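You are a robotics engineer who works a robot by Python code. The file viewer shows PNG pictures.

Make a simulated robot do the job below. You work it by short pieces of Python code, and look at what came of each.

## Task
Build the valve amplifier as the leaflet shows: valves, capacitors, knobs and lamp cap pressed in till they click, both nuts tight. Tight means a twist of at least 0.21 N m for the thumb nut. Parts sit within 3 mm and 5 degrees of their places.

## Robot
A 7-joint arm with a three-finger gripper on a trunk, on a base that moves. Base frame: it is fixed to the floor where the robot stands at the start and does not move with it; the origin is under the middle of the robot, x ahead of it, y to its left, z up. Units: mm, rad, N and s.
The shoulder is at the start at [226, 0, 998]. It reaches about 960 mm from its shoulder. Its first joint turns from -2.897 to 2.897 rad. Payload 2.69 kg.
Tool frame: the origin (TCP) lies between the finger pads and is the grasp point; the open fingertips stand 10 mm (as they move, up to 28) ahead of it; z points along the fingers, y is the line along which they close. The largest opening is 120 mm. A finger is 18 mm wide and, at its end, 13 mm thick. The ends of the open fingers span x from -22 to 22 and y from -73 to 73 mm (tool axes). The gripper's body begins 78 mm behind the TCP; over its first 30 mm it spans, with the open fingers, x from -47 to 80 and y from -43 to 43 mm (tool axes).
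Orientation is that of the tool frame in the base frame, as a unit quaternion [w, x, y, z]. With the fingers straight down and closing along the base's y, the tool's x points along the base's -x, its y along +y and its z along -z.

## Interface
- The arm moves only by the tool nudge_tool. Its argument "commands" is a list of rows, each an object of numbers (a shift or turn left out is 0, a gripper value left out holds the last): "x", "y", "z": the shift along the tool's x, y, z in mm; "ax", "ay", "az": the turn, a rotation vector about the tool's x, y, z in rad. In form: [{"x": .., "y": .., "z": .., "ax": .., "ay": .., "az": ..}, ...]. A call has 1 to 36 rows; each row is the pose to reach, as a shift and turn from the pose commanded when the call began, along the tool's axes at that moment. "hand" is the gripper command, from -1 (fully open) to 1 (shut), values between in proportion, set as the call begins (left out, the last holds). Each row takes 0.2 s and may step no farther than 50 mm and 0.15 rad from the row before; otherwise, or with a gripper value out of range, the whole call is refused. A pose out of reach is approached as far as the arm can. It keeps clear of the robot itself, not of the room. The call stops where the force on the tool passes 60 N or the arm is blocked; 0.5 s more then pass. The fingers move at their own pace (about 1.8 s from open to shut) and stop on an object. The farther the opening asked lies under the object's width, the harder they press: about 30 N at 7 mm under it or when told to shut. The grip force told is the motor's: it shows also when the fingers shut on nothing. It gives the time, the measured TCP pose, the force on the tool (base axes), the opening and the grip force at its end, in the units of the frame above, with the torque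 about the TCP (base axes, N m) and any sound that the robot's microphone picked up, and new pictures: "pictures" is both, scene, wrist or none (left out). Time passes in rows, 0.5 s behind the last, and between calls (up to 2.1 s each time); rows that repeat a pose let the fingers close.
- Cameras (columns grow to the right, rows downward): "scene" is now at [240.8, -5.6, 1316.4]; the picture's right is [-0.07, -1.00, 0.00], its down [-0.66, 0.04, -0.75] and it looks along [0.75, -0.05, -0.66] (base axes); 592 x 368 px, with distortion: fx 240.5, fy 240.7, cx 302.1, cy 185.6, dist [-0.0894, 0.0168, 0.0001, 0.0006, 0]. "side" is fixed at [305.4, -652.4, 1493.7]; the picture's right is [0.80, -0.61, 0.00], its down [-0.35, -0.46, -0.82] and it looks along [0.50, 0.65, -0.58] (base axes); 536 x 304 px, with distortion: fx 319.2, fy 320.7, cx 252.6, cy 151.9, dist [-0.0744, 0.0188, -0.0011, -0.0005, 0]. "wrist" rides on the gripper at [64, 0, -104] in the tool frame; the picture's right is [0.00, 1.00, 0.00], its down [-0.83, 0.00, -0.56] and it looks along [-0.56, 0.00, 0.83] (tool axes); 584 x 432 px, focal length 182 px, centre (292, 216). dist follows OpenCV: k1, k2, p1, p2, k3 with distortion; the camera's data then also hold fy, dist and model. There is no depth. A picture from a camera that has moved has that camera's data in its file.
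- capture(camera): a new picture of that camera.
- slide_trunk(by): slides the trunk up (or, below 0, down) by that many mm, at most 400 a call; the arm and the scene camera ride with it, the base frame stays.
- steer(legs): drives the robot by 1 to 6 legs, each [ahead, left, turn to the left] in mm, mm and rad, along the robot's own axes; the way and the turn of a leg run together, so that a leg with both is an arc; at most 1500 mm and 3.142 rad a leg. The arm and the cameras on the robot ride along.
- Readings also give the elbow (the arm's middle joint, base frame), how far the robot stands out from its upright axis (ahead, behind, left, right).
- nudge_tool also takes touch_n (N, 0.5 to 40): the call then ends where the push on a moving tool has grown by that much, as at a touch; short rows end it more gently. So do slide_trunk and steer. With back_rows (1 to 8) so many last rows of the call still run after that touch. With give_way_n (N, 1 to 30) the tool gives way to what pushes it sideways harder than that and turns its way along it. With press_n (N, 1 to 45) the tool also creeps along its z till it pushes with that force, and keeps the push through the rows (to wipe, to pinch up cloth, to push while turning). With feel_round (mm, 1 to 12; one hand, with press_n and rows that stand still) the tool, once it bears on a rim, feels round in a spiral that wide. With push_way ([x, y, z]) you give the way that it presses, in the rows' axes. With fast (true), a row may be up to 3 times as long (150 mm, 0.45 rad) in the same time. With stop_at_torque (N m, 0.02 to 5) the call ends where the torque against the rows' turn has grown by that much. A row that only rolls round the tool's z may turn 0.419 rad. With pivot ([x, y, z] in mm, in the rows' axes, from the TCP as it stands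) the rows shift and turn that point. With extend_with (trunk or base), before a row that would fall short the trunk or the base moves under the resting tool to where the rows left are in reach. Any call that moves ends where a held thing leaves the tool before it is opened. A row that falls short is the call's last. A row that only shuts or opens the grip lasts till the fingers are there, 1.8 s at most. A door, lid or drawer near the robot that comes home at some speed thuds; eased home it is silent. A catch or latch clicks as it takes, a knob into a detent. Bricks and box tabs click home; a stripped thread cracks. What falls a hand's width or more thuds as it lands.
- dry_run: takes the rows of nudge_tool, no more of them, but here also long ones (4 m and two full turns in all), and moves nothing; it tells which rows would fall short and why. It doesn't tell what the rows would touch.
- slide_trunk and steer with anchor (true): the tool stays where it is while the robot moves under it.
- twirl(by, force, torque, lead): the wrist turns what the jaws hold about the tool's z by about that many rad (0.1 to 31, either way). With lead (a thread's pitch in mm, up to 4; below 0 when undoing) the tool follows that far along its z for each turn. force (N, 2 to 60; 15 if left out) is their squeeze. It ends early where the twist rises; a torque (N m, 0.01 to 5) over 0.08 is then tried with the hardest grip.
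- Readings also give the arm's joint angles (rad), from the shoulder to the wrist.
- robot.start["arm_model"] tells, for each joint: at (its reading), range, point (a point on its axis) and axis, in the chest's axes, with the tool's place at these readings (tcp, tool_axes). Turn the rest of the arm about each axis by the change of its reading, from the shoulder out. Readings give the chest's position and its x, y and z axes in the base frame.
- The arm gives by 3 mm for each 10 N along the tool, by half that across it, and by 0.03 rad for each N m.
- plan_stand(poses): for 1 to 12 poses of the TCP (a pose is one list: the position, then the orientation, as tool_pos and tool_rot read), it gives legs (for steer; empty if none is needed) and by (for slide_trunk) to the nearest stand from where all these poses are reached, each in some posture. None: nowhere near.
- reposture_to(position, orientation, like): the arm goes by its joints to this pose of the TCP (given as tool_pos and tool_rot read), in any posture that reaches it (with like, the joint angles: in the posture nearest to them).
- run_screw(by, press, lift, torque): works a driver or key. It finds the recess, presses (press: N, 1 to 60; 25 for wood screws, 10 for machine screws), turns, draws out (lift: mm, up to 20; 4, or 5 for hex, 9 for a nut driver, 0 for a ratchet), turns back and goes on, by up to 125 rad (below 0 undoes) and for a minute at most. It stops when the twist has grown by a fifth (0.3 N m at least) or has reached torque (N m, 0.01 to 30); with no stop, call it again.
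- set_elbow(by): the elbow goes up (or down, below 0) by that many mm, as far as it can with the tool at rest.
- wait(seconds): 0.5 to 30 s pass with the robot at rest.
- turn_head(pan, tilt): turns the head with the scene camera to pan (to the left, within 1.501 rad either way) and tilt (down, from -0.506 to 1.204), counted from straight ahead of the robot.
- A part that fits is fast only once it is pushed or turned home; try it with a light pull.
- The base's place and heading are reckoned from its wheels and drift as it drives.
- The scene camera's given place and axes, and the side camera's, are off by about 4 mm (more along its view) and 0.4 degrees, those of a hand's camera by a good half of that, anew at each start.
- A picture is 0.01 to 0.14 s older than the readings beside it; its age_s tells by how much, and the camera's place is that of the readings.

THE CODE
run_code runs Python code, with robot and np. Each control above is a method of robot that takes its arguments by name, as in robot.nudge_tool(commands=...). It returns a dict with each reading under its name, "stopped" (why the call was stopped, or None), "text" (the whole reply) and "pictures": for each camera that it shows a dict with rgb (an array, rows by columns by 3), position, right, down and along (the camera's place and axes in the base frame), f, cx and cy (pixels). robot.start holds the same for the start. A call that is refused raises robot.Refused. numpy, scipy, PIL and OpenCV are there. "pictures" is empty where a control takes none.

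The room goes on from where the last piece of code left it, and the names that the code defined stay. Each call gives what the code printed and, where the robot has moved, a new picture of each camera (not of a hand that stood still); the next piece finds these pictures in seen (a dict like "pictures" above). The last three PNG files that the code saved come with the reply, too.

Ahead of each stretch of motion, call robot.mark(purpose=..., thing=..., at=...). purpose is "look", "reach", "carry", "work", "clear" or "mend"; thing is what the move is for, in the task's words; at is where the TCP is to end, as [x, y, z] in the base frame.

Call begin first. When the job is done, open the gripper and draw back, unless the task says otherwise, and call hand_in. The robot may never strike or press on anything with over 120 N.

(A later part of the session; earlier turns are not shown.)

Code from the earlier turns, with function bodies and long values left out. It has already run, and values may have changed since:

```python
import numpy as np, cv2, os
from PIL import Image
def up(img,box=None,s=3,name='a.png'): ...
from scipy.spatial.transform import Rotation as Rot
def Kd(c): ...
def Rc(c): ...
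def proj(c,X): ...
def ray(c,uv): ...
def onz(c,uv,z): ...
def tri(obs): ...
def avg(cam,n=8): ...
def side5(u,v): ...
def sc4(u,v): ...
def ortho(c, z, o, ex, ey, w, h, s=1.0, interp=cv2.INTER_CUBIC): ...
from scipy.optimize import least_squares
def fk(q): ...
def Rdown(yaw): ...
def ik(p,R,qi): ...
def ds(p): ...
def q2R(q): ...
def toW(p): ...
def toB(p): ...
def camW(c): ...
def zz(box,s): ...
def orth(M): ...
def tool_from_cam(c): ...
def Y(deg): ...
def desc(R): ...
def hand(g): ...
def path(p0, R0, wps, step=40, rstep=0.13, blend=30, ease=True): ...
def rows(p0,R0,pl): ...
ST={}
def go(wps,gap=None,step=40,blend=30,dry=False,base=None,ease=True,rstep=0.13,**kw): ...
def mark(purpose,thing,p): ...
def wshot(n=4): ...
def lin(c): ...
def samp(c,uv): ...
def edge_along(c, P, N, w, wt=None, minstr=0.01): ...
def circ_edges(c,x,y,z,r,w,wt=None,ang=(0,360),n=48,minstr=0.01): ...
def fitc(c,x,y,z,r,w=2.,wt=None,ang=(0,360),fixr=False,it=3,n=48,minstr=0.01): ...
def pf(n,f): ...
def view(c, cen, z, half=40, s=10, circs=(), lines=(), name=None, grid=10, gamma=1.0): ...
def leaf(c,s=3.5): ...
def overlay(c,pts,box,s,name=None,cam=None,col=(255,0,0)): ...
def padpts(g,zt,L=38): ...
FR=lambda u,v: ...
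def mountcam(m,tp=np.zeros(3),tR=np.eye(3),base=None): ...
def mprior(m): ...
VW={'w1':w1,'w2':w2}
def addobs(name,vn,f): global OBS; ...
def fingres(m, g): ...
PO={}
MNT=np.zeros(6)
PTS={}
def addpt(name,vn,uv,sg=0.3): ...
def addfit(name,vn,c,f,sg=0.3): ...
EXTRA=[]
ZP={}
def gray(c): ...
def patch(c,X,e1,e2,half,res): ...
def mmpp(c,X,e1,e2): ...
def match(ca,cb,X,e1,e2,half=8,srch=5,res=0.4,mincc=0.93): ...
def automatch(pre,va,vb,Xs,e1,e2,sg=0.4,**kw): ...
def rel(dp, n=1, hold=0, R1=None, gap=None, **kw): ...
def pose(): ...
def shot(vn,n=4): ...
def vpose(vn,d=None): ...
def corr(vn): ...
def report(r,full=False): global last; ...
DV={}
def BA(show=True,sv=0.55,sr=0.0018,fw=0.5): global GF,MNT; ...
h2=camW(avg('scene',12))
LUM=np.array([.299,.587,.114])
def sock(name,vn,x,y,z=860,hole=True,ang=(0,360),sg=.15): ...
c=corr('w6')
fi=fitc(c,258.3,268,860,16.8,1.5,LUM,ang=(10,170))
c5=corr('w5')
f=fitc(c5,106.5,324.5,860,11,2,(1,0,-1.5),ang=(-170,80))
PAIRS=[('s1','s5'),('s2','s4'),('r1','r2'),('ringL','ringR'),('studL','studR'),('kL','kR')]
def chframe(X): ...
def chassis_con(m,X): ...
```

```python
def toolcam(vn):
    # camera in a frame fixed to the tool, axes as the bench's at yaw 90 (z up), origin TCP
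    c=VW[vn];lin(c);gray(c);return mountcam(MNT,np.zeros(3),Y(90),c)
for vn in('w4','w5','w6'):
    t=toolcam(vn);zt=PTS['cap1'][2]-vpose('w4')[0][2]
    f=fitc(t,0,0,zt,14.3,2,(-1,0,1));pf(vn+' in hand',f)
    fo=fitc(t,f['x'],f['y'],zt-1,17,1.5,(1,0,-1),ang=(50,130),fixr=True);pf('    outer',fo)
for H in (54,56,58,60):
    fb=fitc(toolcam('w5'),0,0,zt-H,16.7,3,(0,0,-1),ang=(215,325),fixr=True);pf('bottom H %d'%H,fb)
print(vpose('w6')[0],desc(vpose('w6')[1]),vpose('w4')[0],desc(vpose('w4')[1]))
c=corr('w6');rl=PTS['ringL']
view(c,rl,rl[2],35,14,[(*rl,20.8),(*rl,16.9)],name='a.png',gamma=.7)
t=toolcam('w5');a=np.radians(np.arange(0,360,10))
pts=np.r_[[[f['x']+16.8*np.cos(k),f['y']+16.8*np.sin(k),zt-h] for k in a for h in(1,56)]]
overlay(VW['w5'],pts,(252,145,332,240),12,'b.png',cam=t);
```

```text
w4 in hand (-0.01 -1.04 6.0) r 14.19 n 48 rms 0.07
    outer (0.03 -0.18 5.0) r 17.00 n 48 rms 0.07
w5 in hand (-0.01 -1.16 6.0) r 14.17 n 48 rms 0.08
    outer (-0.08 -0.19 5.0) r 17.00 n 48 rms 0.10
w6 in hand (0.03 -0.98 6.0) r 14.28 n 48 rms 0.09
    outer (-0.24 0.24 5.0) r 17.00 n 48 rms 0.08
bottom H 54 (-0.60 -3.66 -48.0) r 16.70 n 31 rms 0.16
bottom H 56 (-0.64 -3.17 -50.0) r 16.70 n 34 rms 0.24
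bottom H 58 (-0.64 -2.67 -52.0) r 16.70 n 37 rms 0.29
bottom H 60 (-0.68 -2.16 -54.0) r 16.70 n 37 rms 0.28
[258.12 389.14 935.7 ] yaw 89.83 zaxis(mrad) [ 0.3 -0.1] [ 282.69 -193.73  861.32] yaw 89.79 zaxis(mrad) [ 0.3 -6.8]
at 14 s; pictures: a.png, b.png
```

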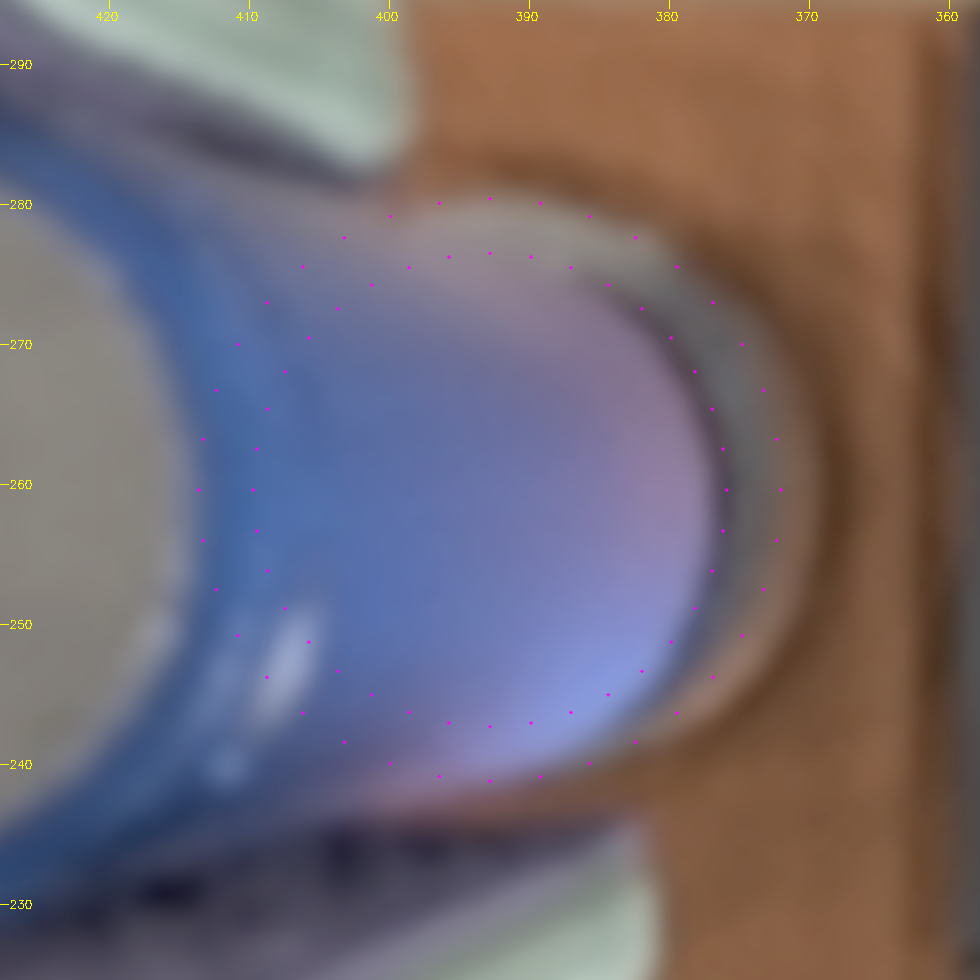

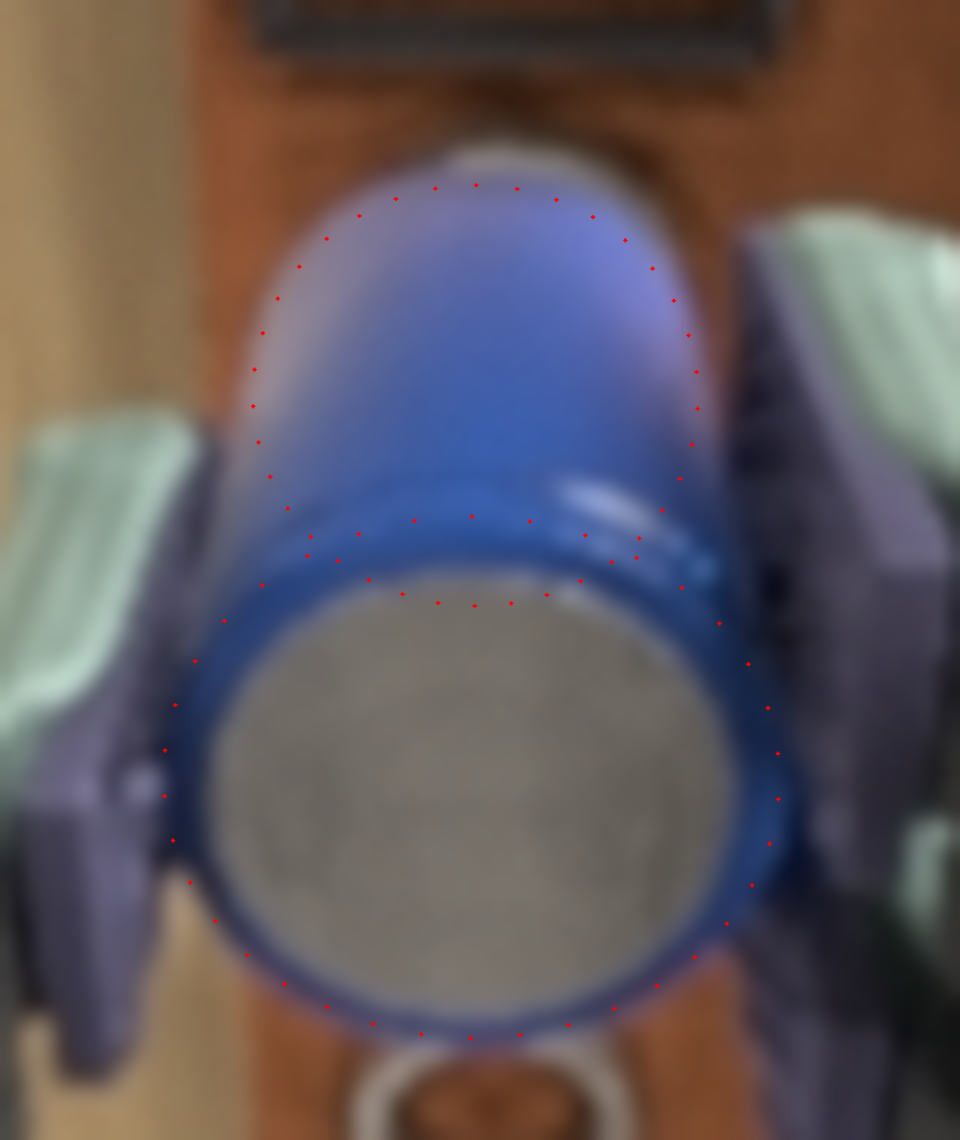

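```python
mark('carry','capacitor',[260.1,393.9,918.5])
r=rel([2.0,4.8,-17],3)
def locate(vn,names,z=None):
    # refit known sockets in a new view, then solve that view's pose alone
    c=corr(vn)
    for n in names:
        P_=PTS[n]
        try:
            f=fitc(c,P_[0],P_[1],P_[2],4.2,3.2,LUM,n=24);f=fitc(c,f['x'],f['y'],P_[2],f['r'],1.5,LUM,n=24)
            if f['rms']<.22 and 3.5<f['r']<5 and f['n']>=18: addpt(n,vn,proj(c,[f['x'],f['y'],f['z']])[0],.15)
            else: pf('reject '+n,f)
        except Exception as e: print('fail',n)
    return pnp(vn)
def pnp(vn):
    ns=[n for n in PO if vn in PO[n] and n in PTS];X=np.array([PTS[n] for n in ns]);U=np.array([PO[n][vn][0] for n in ns]);SG=np.array([PO[n][vn][1] for n in ns])[:,None]
    f=lambda d:np.r_[((proj(mountcam(MNT,*vpose(vn,d)),X)-U)/SG).ravel(),d[:3]/.8,d[3:]/.002]
    s=least_squares(f,np.zeros(6),x_scale='jac');DV[vn]=s.x;p,R=vpose(vn)
    print(vn,ns,'tcp',p,desc(R),'dv',s.x[:3].round(1),'res px',np.abs(s.fun[:-6].reshape(-1,2)*SG).max().round(2));return p,R
c=shot('w7');locate('w7',['s2','s3','r1'])
c=corr('w7');view(c,rl,rl[2],35,14,[(*rl,20.8),(*rl,16.9)],name='a.png',gamma=.7);
```

```text
t 15.1 stop None | tcp [260.59 393.13 918.54] yaw 89.83 zaxis(mrad) [-1.9  2. ] dif [0.3 1.6 0.7] | F [ 0.5 -0.9 -1.7] M [ 0.02 -0.02  0.  ] gap 33.4 grip 29.1 q [-1.332, 1.766, 1.407, 1.265, 1.431, 1.784, 1.609]
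    moved [  2.35   3.83 -16.88]
w7 ['s3', 's2', 'r1'] tcp [260.85 393.37 918.65] yaw 89.77 zaxis(mrad) [-1.9  2.1] dv [0.3 0.2 0.1] res px 0.07
at 15 s; pictures: scene, wrist, side, a.png
```

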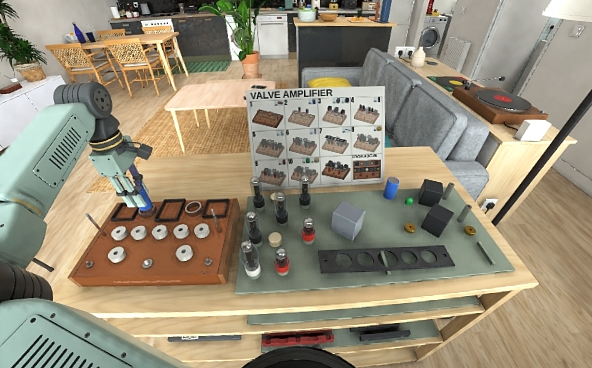

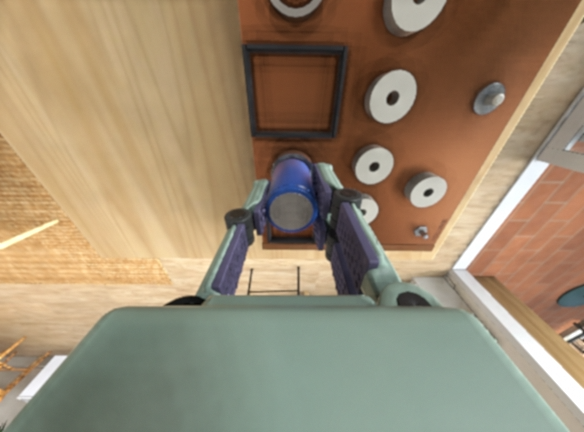

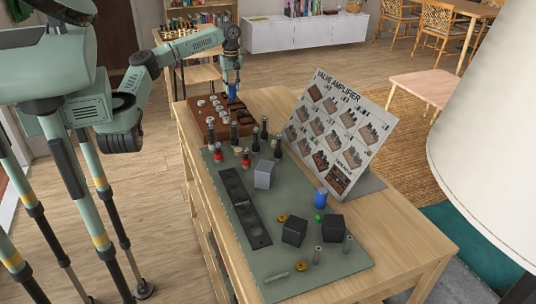

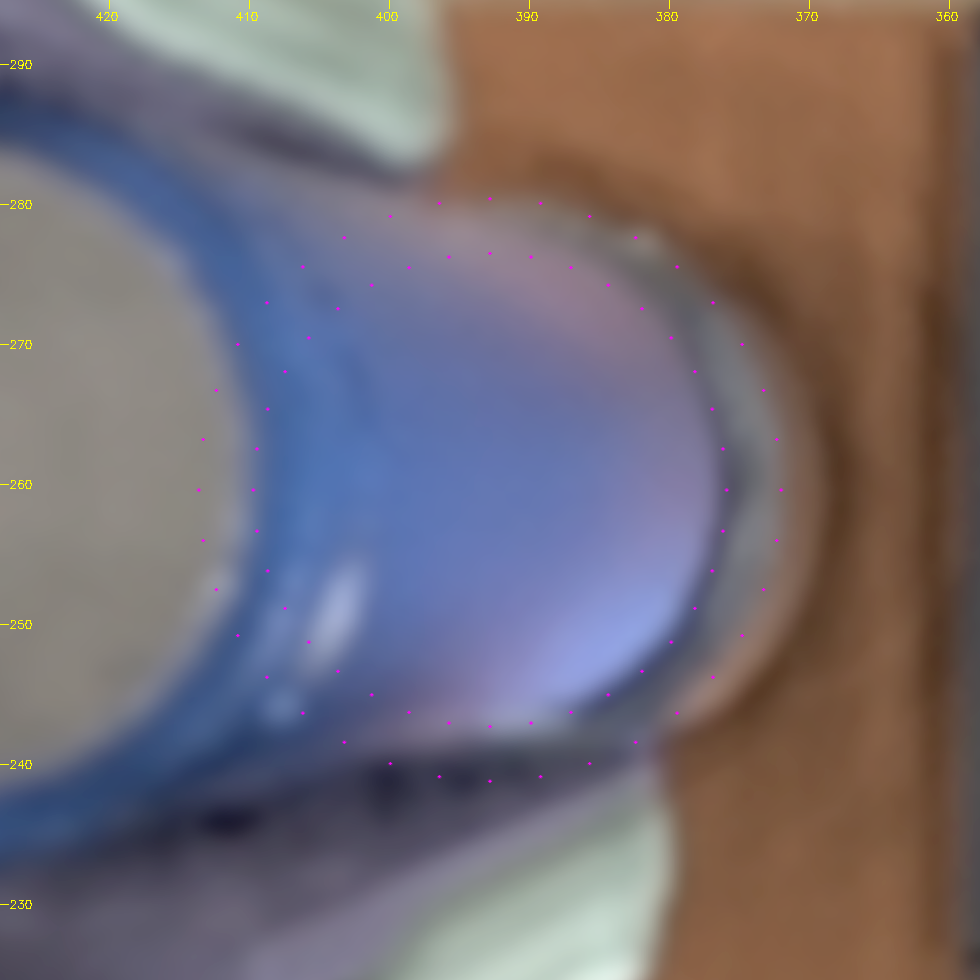

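```python
def down(dxy,dz,touch=6,stepmm=4,first=2.,**kw):
    p0,R0=pose();n=int(np.ceil((dz-first)/stepmm));zs=[first]+list(first+(dz-first)*np.arange(1,n+1)/n)
    pl=[(p0+[dxy[0],dxy[1],-z],R0) for z in zs]
    r=robot.nudge_tool(commands=rows(p0,R0,pl),touch_n=touch,**kw);report(r);print('    moved',ST['p']-p0);return r
mark('work','capacitor',[260.1,393.8,900])
r=down((-0.7,0.3),22,touch=6,first=1.5)
c=shot('w8');locate('w8',['s2','s3','r1'])
c=corr('w8');view(c,rl,rl[2],35,14,[(*rl,20.8),(*rl,16.9)],name='a.png',gamma=.7);
```

```text
t 16.6 stop stopped in row 5: the force on the tool changed by as much as was asked; the commanded pose now lies on the row's line, as far along as the tool got | tcp [260.48 393.52 910.97] yaw 89.81 zaxis(mrad) [-0.7  1.1] dif [-0.4 -0.1 -0.7] | F [-0.7 -1.4 -0.5] M [-0.    0.01  0.01] gap 33.4 grip 29.7 q [-1.335, 1.756, 1.414, 1.276, 1.438, 1.775, 1.606]
    stopped in row 5: the force on the tool changed by as much as was asked; the commanded pose now lies on the row's line, as far along as the tool got
    moved [-0.12  0.39 -7.57]
w8 ['s3', 's2', 'r1'] tcp [260.39 393.18 911.27] yaw 89.81 zaxis(mrad) [-1.   1.2] dv [-0.1 -0.3  0.3] res px 0.05
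at 17 s; pictures: scene, wrist, side, a.png
```

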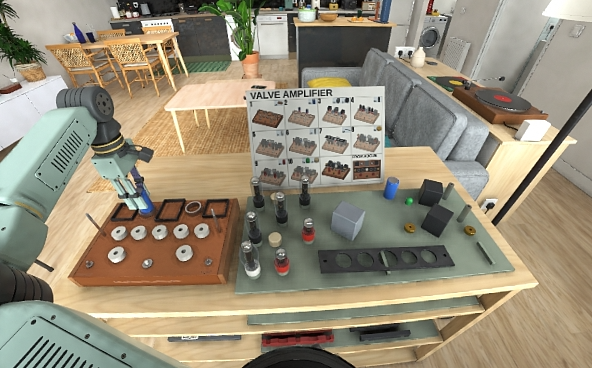

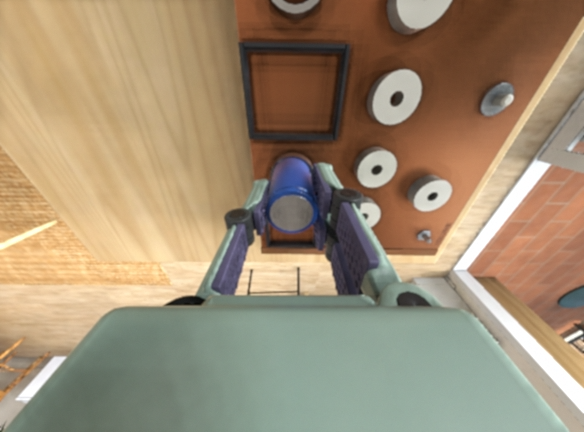

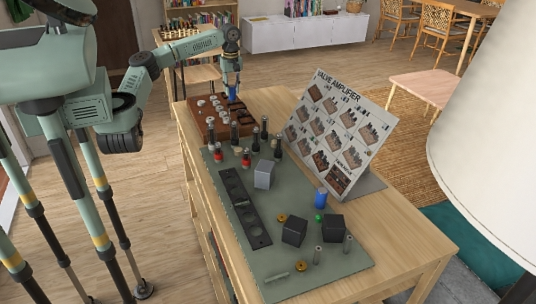

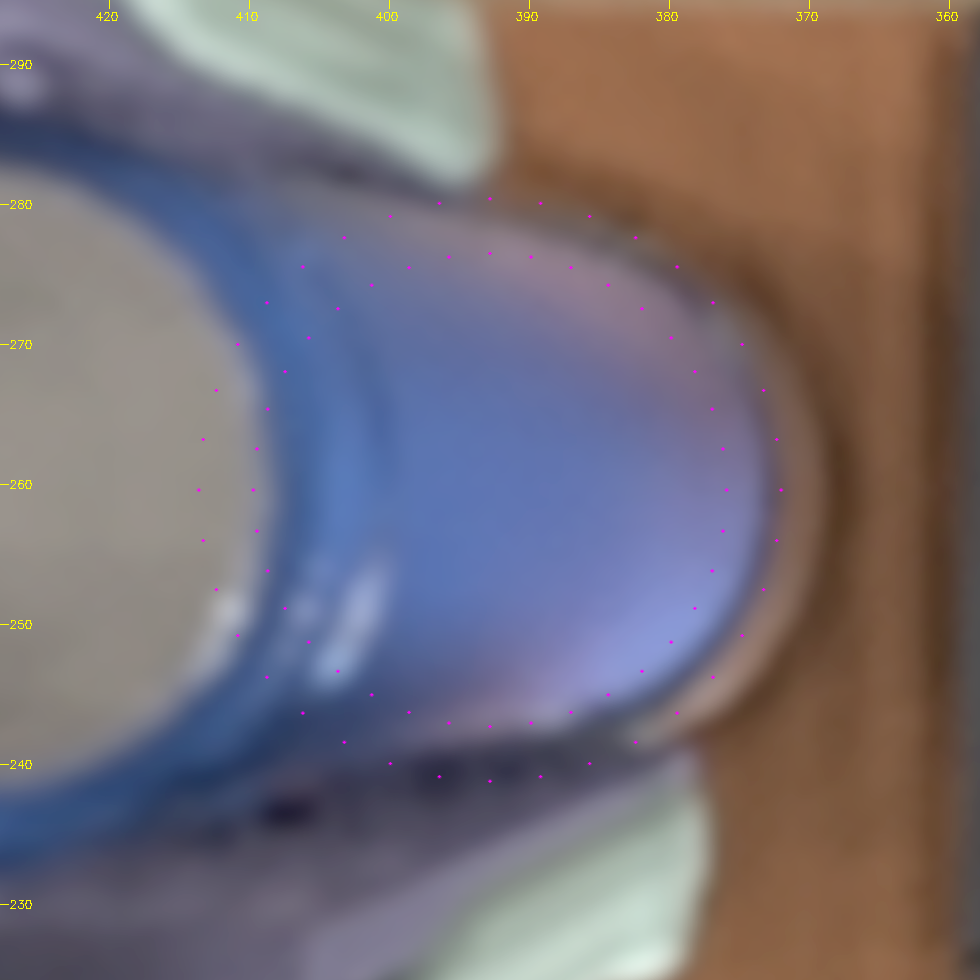

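```python
c8,c7,c6=corr('w8'),corr('w7'),corr('w6')
ims=[]
for c in (c6,c7,c8):
    im=view(c,(260,385),859,26,9,gamma=.7);g=cv2.cvtColor(im,cv2.COLOR_RGB2GRAY);ims.append(np.vstack([im,cv2.cvtColor(cv2.normalize(g,None,0,255,cv2.NORM_MINMAX),cv2.COLOR_GRAY2RGB)]))
Image.fromarray(np.hstack(ims)).save('a.png')
c2,c3=corr('w2'),corr('w3')
ims=[view(c,(P_[0],P_[1]+o),807.5,36,9,[(P_[0],P_[1],807.5,17.2),(P_[0],P_[1],867,17.2)],gamma=.7) for c,P_,o in((c2,PTS['cap2'],0),(c3,PTS['cap2'],0),(c2,PTS['cap1'],0),(c3,PTS['cap1'],0))]
Image.fromarray(np.vstack([np.hstack(ims[:2]),np.hstack(ims[2:])])).save('b.png')
```

```text
at 17 s; pictures: a.png, b.png
```

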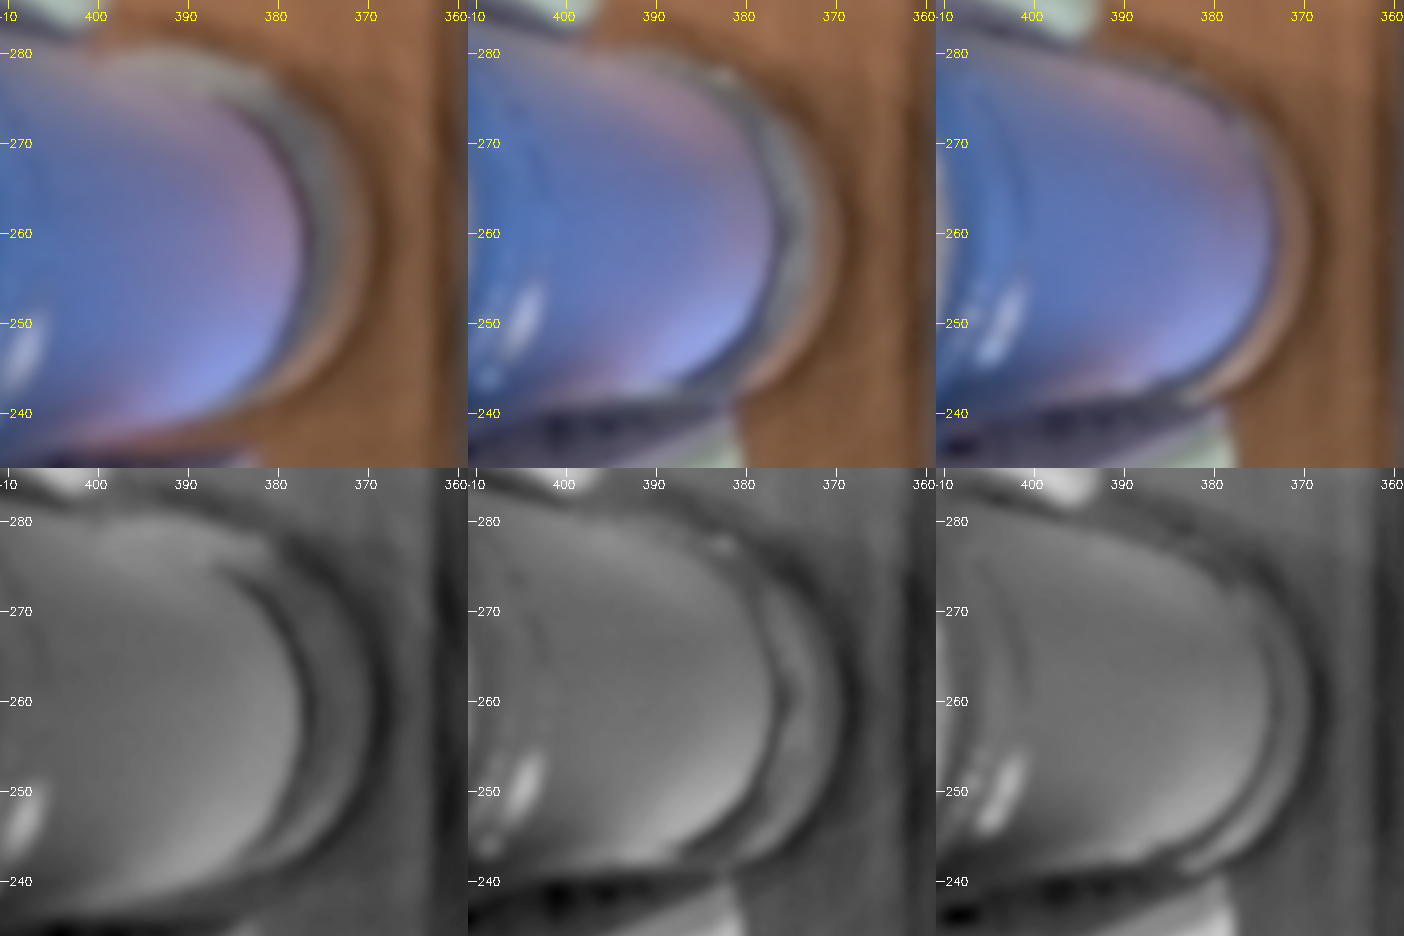

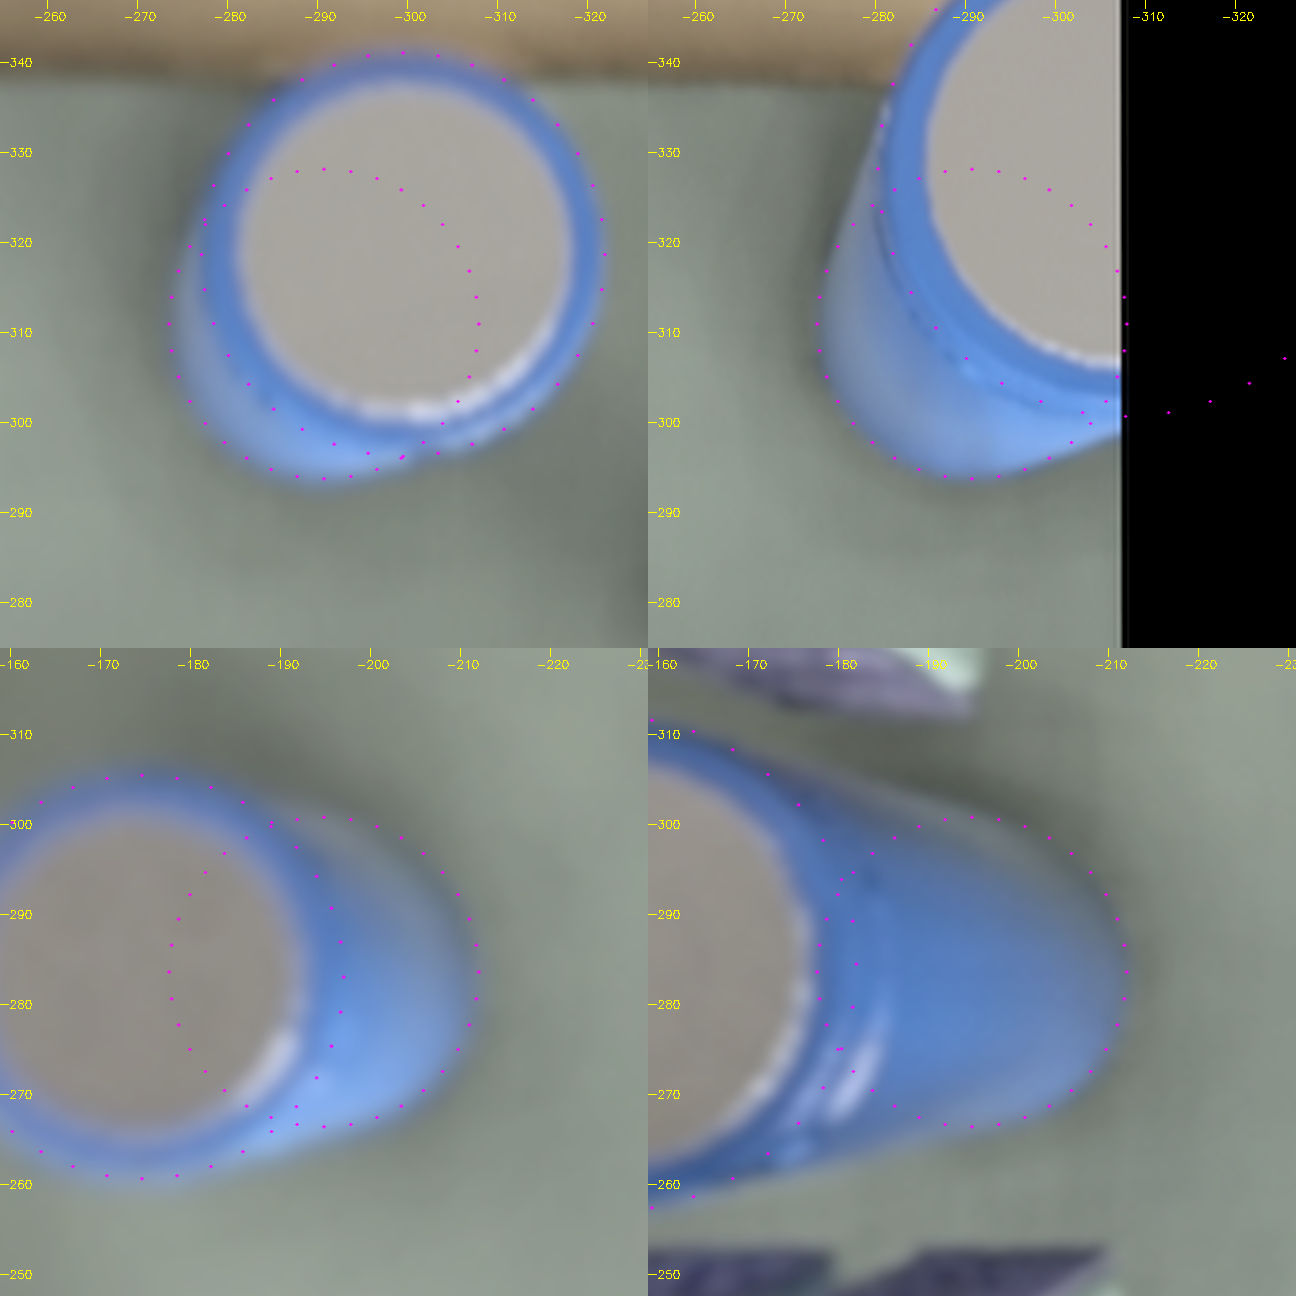

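```python
def steps(L,gap=None,**kw):
    p0,R0=pose();pl=[(p0+np.array(d,float),R0) for d in L]
    if gap is not None: kw['hand']=hand(gap)
    r=robot.nudge_tool(commands=rows(p0,R0,pl),**kw);report(r);print('    moved',ST['p']-p0);return r
mark('work','capacitor',[260,396,900])
r=steps([(-.2,1.5,1),(-.4,2.7,1),(-.4,2.7,-1),(-.4,2.7,-4),(-.4,2.7,-7),(-.4,2.7,-10),(-.4,2.7,-13),(-.4,2.7,-16)],touch_n=7)
c=shot('w9');locate('w9',['s2','s3','r1'])
c=corr('w9');view(c,(260,385),858,30,14,name='a.png',gamma=.7);
```

```text
t 19.0 stop stopped in row 8: the force on the tool changed by as much as was asked; the commanded pose now lies on the row's line, as far along as the tool got | tcp [259.59 395.71 900.61] yaw 89.85 zaxis(mrad) [-2.2  2.4] dif [-0.6 -0.7  1.4] | F [ 0.1 -0.7  0.2] M [ 0.05  0.02 -0.03] gap 33.4 grip 29.1 q [-1.342, 1.74, 1.424, 1.286, 1.449, 1.759, 1.606]
    heard: snap
    stopped in row 8: the force on the tool changed by as much as was asked; the commanded pose now lies on the row's line, as far along as the tool got
    moved [ -0.89   2.19 -10.36]
w9 ['s3', 's2', 'r1'] tcp [259.66 395.41 899.84] yaw 89.81 zaxis(mrad) [-1.4  2.2] dv [ 0.1 -0.3 -0.8] res px 0.06
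at 19 s; pictures: scene, wrist, side, a.png
```

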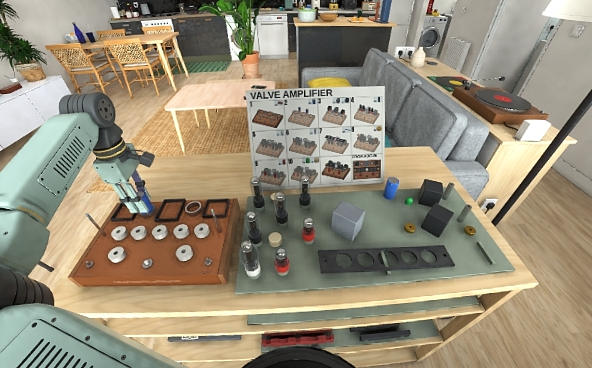

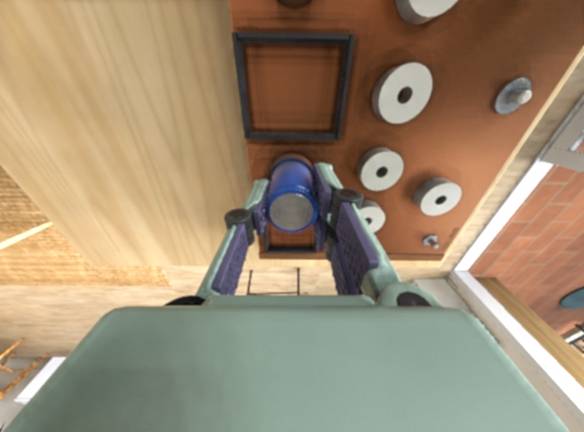

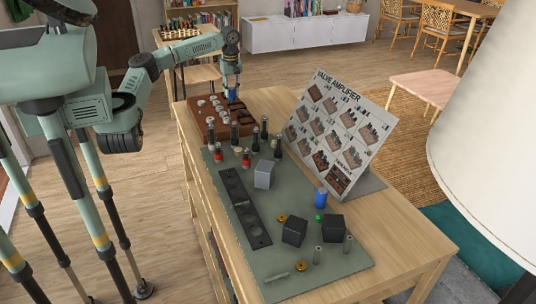

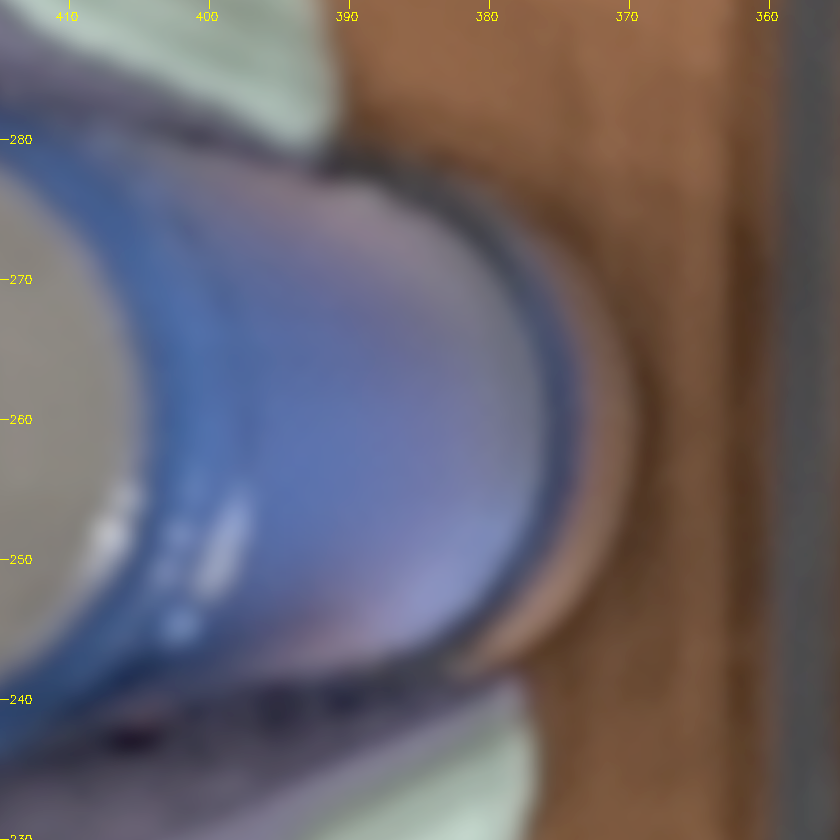

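```python
mark('work','capacitor',[259.7,395.4,901])
r=steps([(0,0,1.5)]*4)
```

```text
t 19.9 stop None | tcp [259.58 396.   900.39] yaw 89.85 zaxis(mrad) [-0.5  1.4] dif [-0.6 -1.3  1.8] | F [-1.2 -3.2 -1.7] M [-0.01  0.02  0.05] gap 33.4 grip 29.4 q [-1.342, 1.74, 1.424, 1.285, 1.447, 1.759, 1.607]
    mean force: [-1.88, -2.07, -2.03]
    moved [-0.01  0.3  -0.22]
at 20 s; pictures: scene, wrist, side
```

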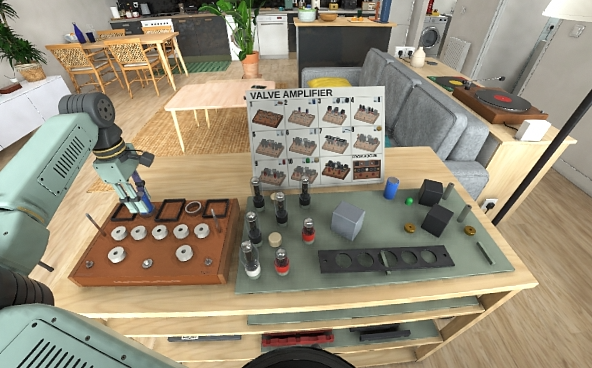

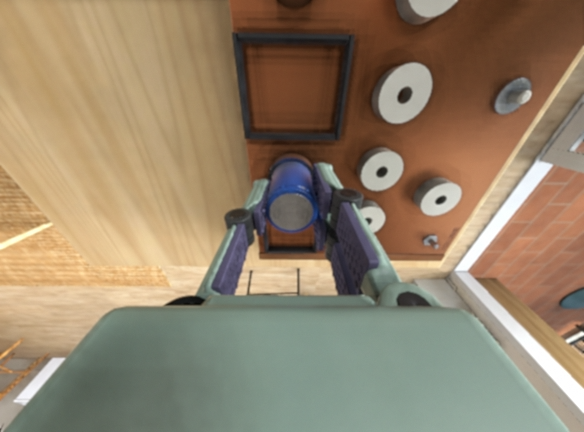

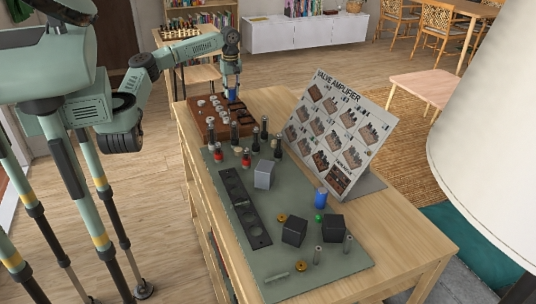

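```python
CMD={'R':orth(Rot.from_rotvec([0.0014,0.0009,0]).as_matrix()@Y(90.0))};print(desc(CMD['R']))
def cmdR(Rm,k=0.25):
    e=Rot.from_matrix(Rm@CMD['R'].T).as_rotvec()
    if np.linalg.norm(e)>0.02:k=1
    CMD['R']=orth(Rot.from_rotvec(k*e).as_matrix()@CMD['R'])
def go(wps,gap=None,step=42,blend=30,dry=False,p0=None,hold0=0,rstep=0.135,**kw):
    if p0 is None:p0=pose()[0]
    R0=CMD['R']
    pl=[(p0,R0)]*hold0+path(p0,R0,wps,step=step,blend=blend,rstep=rstep);rw=rows(p0,R0,pl)
    if dry: print(len(rw),robot.dry_run(commands=rw)['text']);return
    if gap is not None: kw['hand']=hand(gap)
    r=robot.nudge_tool(commands=rw,**kw);report(r);CMD['R']=wps[-1][1];cmdR(ST['R'])
    print('    rows',len(rw),'miss',ST['p']-np.array(wps[-1][0]));return r
def steps(L,gap=None,**kw):
    p0=pose()[0];R0=CMD['R'];pl=[(p0+np.array(d,float),R0) for d in L]
    if gap is not None: kw['hand']=hand(gap)
    r=robot.nudge_tool(commands=rows(p0,R0,pl),**kw);report(r);cmdR(ST['R'],.1);print('    moved',ST['p']-p0);return r
mark('clear','capacitor',[260,380,975])
tgt=[310.9,-290.6,862]
wp=[([259.6,395.5,950],Y(90),30),([262,350,985],Y(90)),([305,-250,985],Y(90)),([310.9,-290.6,935],Y(90)),(tgt,Y(90),25)]
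go(wp,dry=True,hold0=2)
mark('reach','capacitor',tgt)
r=go(wp,gap=56,hold0=2,step=45)
c=shot('w10');up(c['rgb'],(112,0,472,310),4,'a.png')
view(c,PTS['cap2'],807.5,45,10,[(*PTS['cap2'][:2],807.5,17.2),(*PTS['cap2'][:2],867.5,14.2)],name='b.png');
```

```text
yaw 90.00 zaxis(mrad) [-0.9  1.4]
26 every row is in reach
t 25.8 stop None | tcp [ 309.49 -289.4   861.91] yaw 89.85 zaxis(mrad) [-0.9  0.9] dif [ 0.2  0.8 -0.2] | F [-0.2  0.5  0.6] M [ 0.01 -0.01 -0.02] gap 56.7 grip 0.0 q [-0.154, 1.843, 1.646, 1.351, 1.286, 1.559, 0.389]
    rows 24 miss [-1.41  1.2  -0.09]
at 26 s; pictures: scene, wrist, side, a.png, b.png
```

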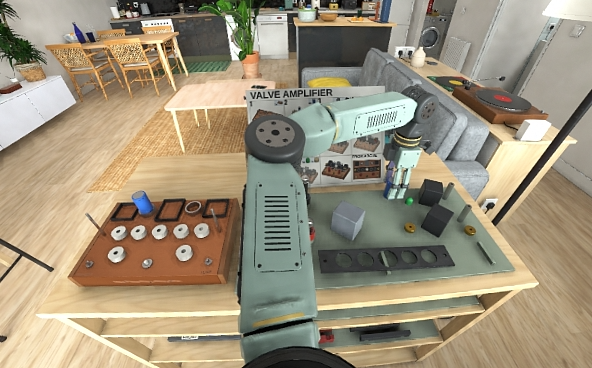

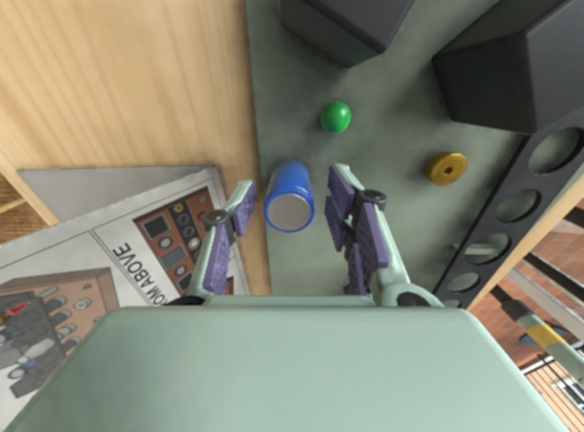

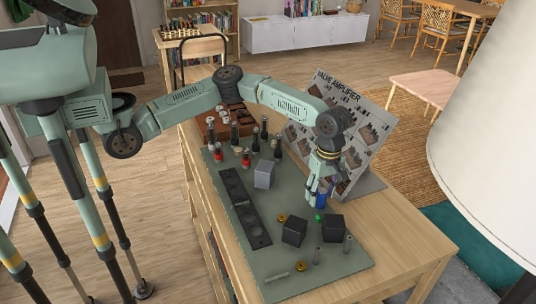

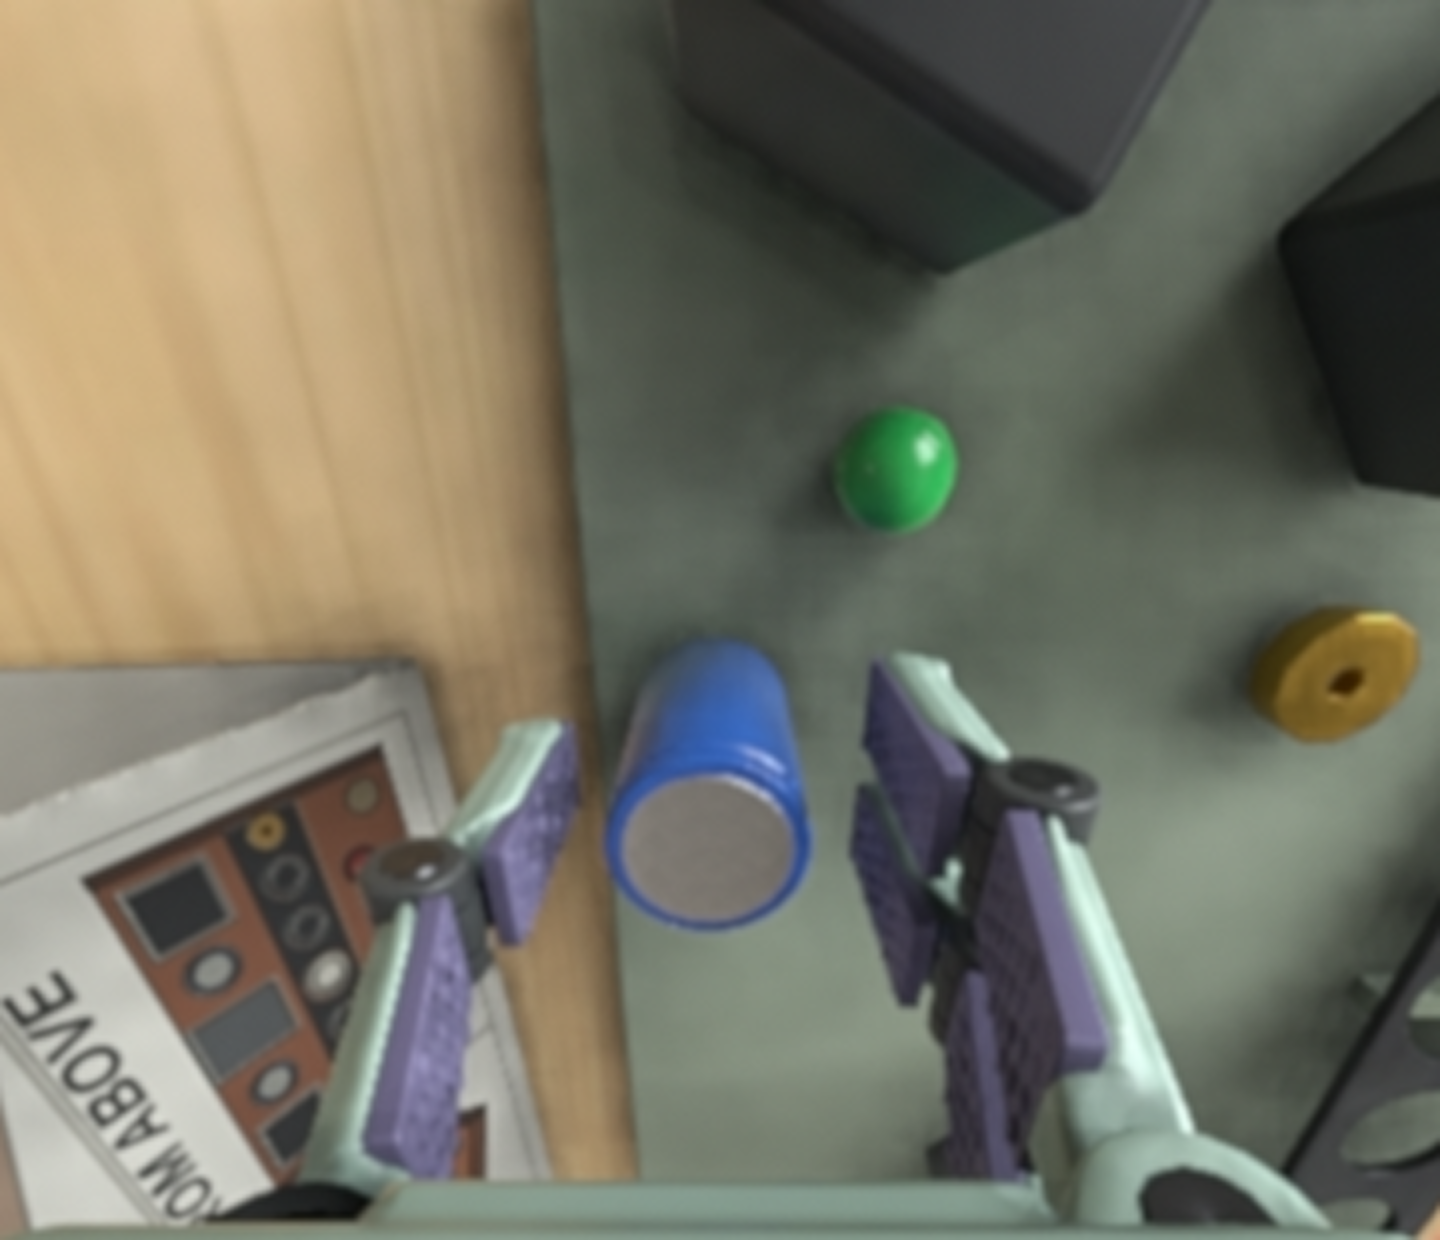

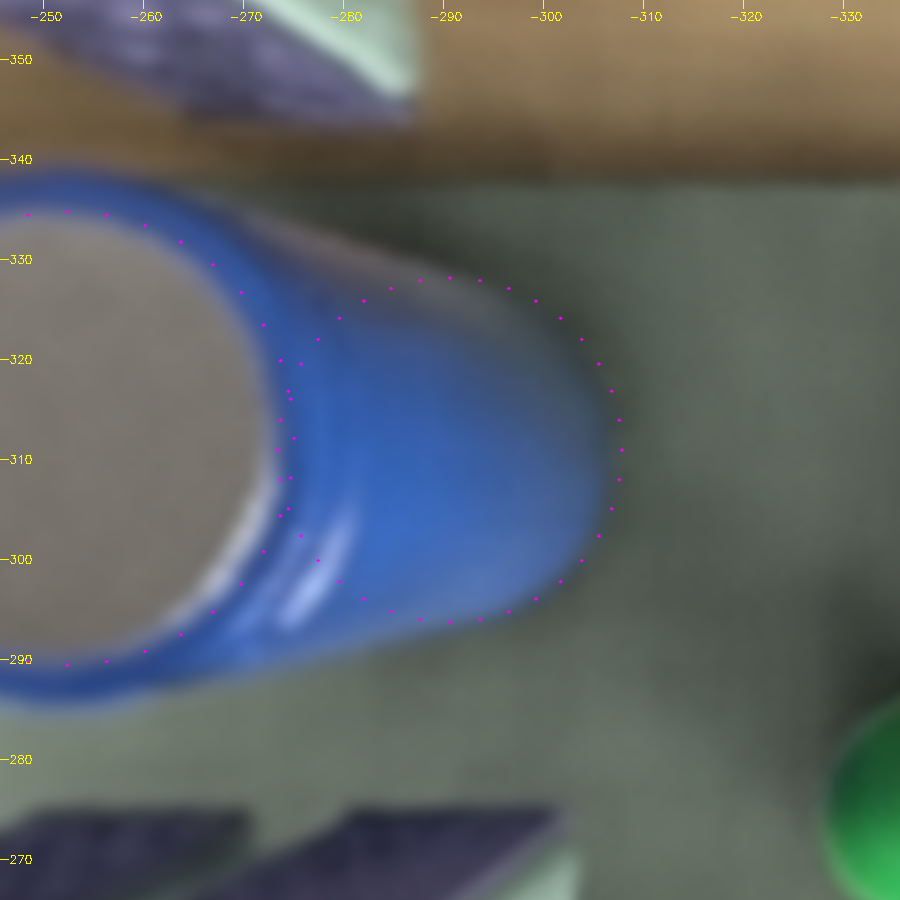

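```python
c=corr('w10')
f=fitc(c,311,-290,867.5,14.2,2,(-1,0,1));addfit('cap2','w10',c,f,.2)
p,R=vpose('w10');d=np.array([f['x']-p[0],f['y']-p[1]+.3,0]);print(d)
mark('reach','capacitor',p+d)
r=steps([d]*4,gap=25)
c=shot('w11');t=toolcam('w11');zt=867.5-vpose('w11')[0][2]
f=fitc(t,0,0,zt,14.3,2,(-1,0,1));pf('in hand',f)
def both(vs,cen,z,half,s,name='a.png',circs=(),gamma=.75,cam=corr):
    Image.fromarray(np.hstack([view(cam(v),cen,z,half,s,circs,gamma=gamma) for v in vs])).save(name)
both(['w8','w10','w11'],(0,0),-54,25,10,cam=toolcam,circs=[(0,0,-54,17.1)])
```

```text
cap2@w10 (310.95 -289.60 867.5) r 14.13 n 48 rms 0.09
[1.46 0.1  0.  ]
t 26.7 stop None | tcp [ 310.49 -290.22  861.98] yaw 89.82 zaxis(mrad) [-1.   1.2] dif [ 0.3 -0.5 -0.2] | F [-0.3 -0.4 -0.1] M [-0.03  0.02 -0.04] gap 33.5 grip 22.6 q [-0.152, 1.843, 1.646, 1.344, 1.286, 1.56, 0.393]
    mean force: [0.19, 0.05, 0.14]
    moved [ 1.   -0.82  0.07]
in hand (-0.04 -0.49 5.5) r 14.09 n 48 rms 0.10
at 27 s; pictures: scene, wrist, side, a.png
```

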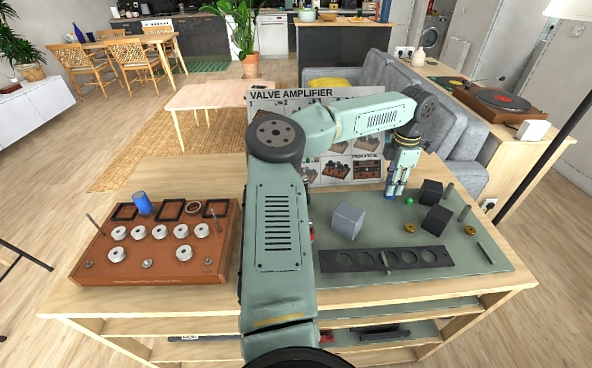

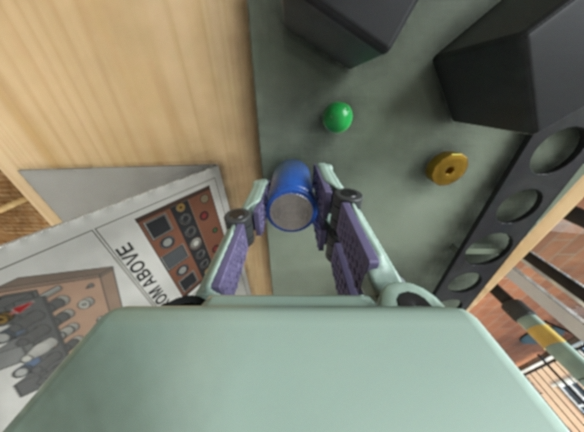

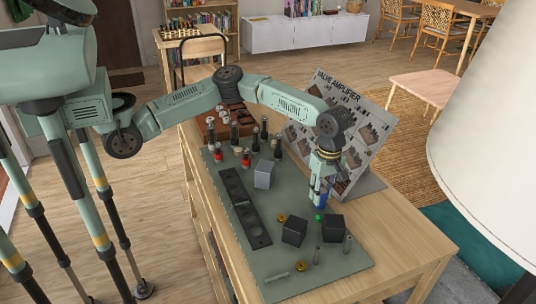

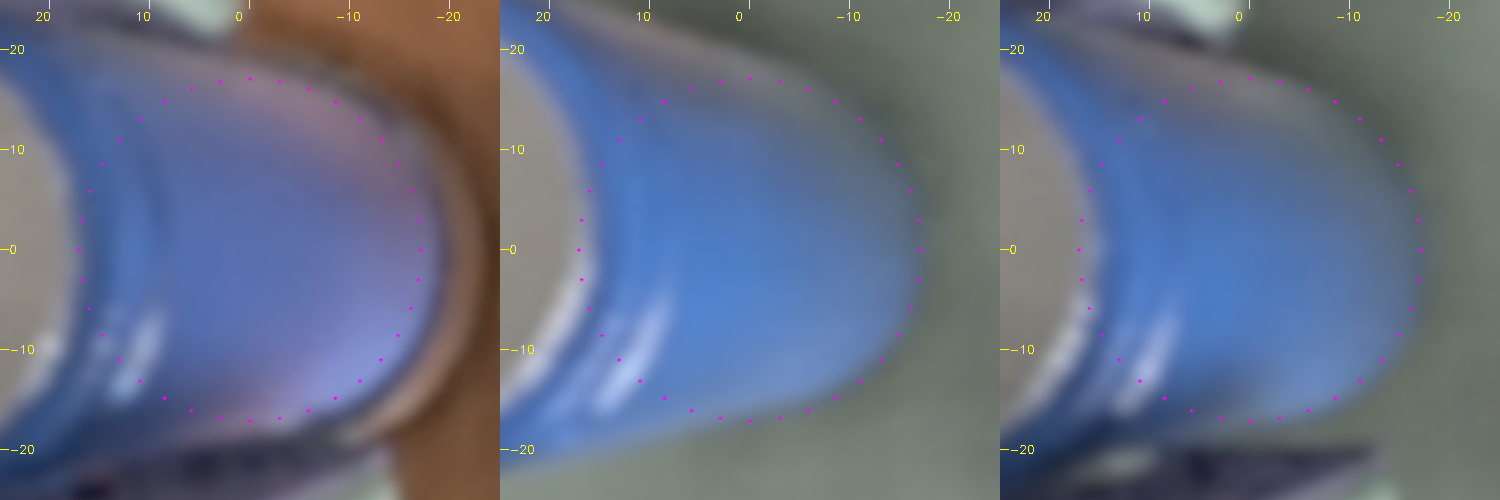

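```python
ZP['ringL']=ZP['ringR']=(857.6,.7)
tgt=[258.5,267.2,917]
mark('carry','capacitor',tgt)
wp=[([310,-290,950],Y(90),32),([305,-240,995],Y(90)),([262,225,995],Y(90)),([258.5,267.2,960],Y(90)),(tgt,Y(90),22)]
r=go(wp,step=45)
c=shot('w12');up(c['rgb'],(152,0,512,310),4,'a.png')
locate('w12',['s5','s4','r2']);both(['w12'],(258,262),857.6,30,14,name='b.png',circs=[(258.3,266.7,857.6,21),(258.3,266.7,857.6,17.3)])
```

```text
t 31.1 stop None | tcp [260.63 266.93 917.17] yaw 89.84 zaxis(mrad) [-1.2  0.4] dif [-1.2 -0.2  0.9] | F [-0.2  1.1 -0.3] M [0.01 0.   0.  ] gap 33.5 grip 24.5 q [-1.319, 1.772, 1.372, 1.597, 1.36, 1.761, 1.257]
    rows 20 miss [ 2.13 -0.27  0.17]
w12 ['s5', 's4', 'r2'] tcp [260.76 267.41 917.53] yaw 89.82 zaxis(mrad) [-1.1  0.5] dv [0.1 0.5 0.4] res px 0.06
at 31 s; pictures: scene, wrist, side, a.png, b.png
```

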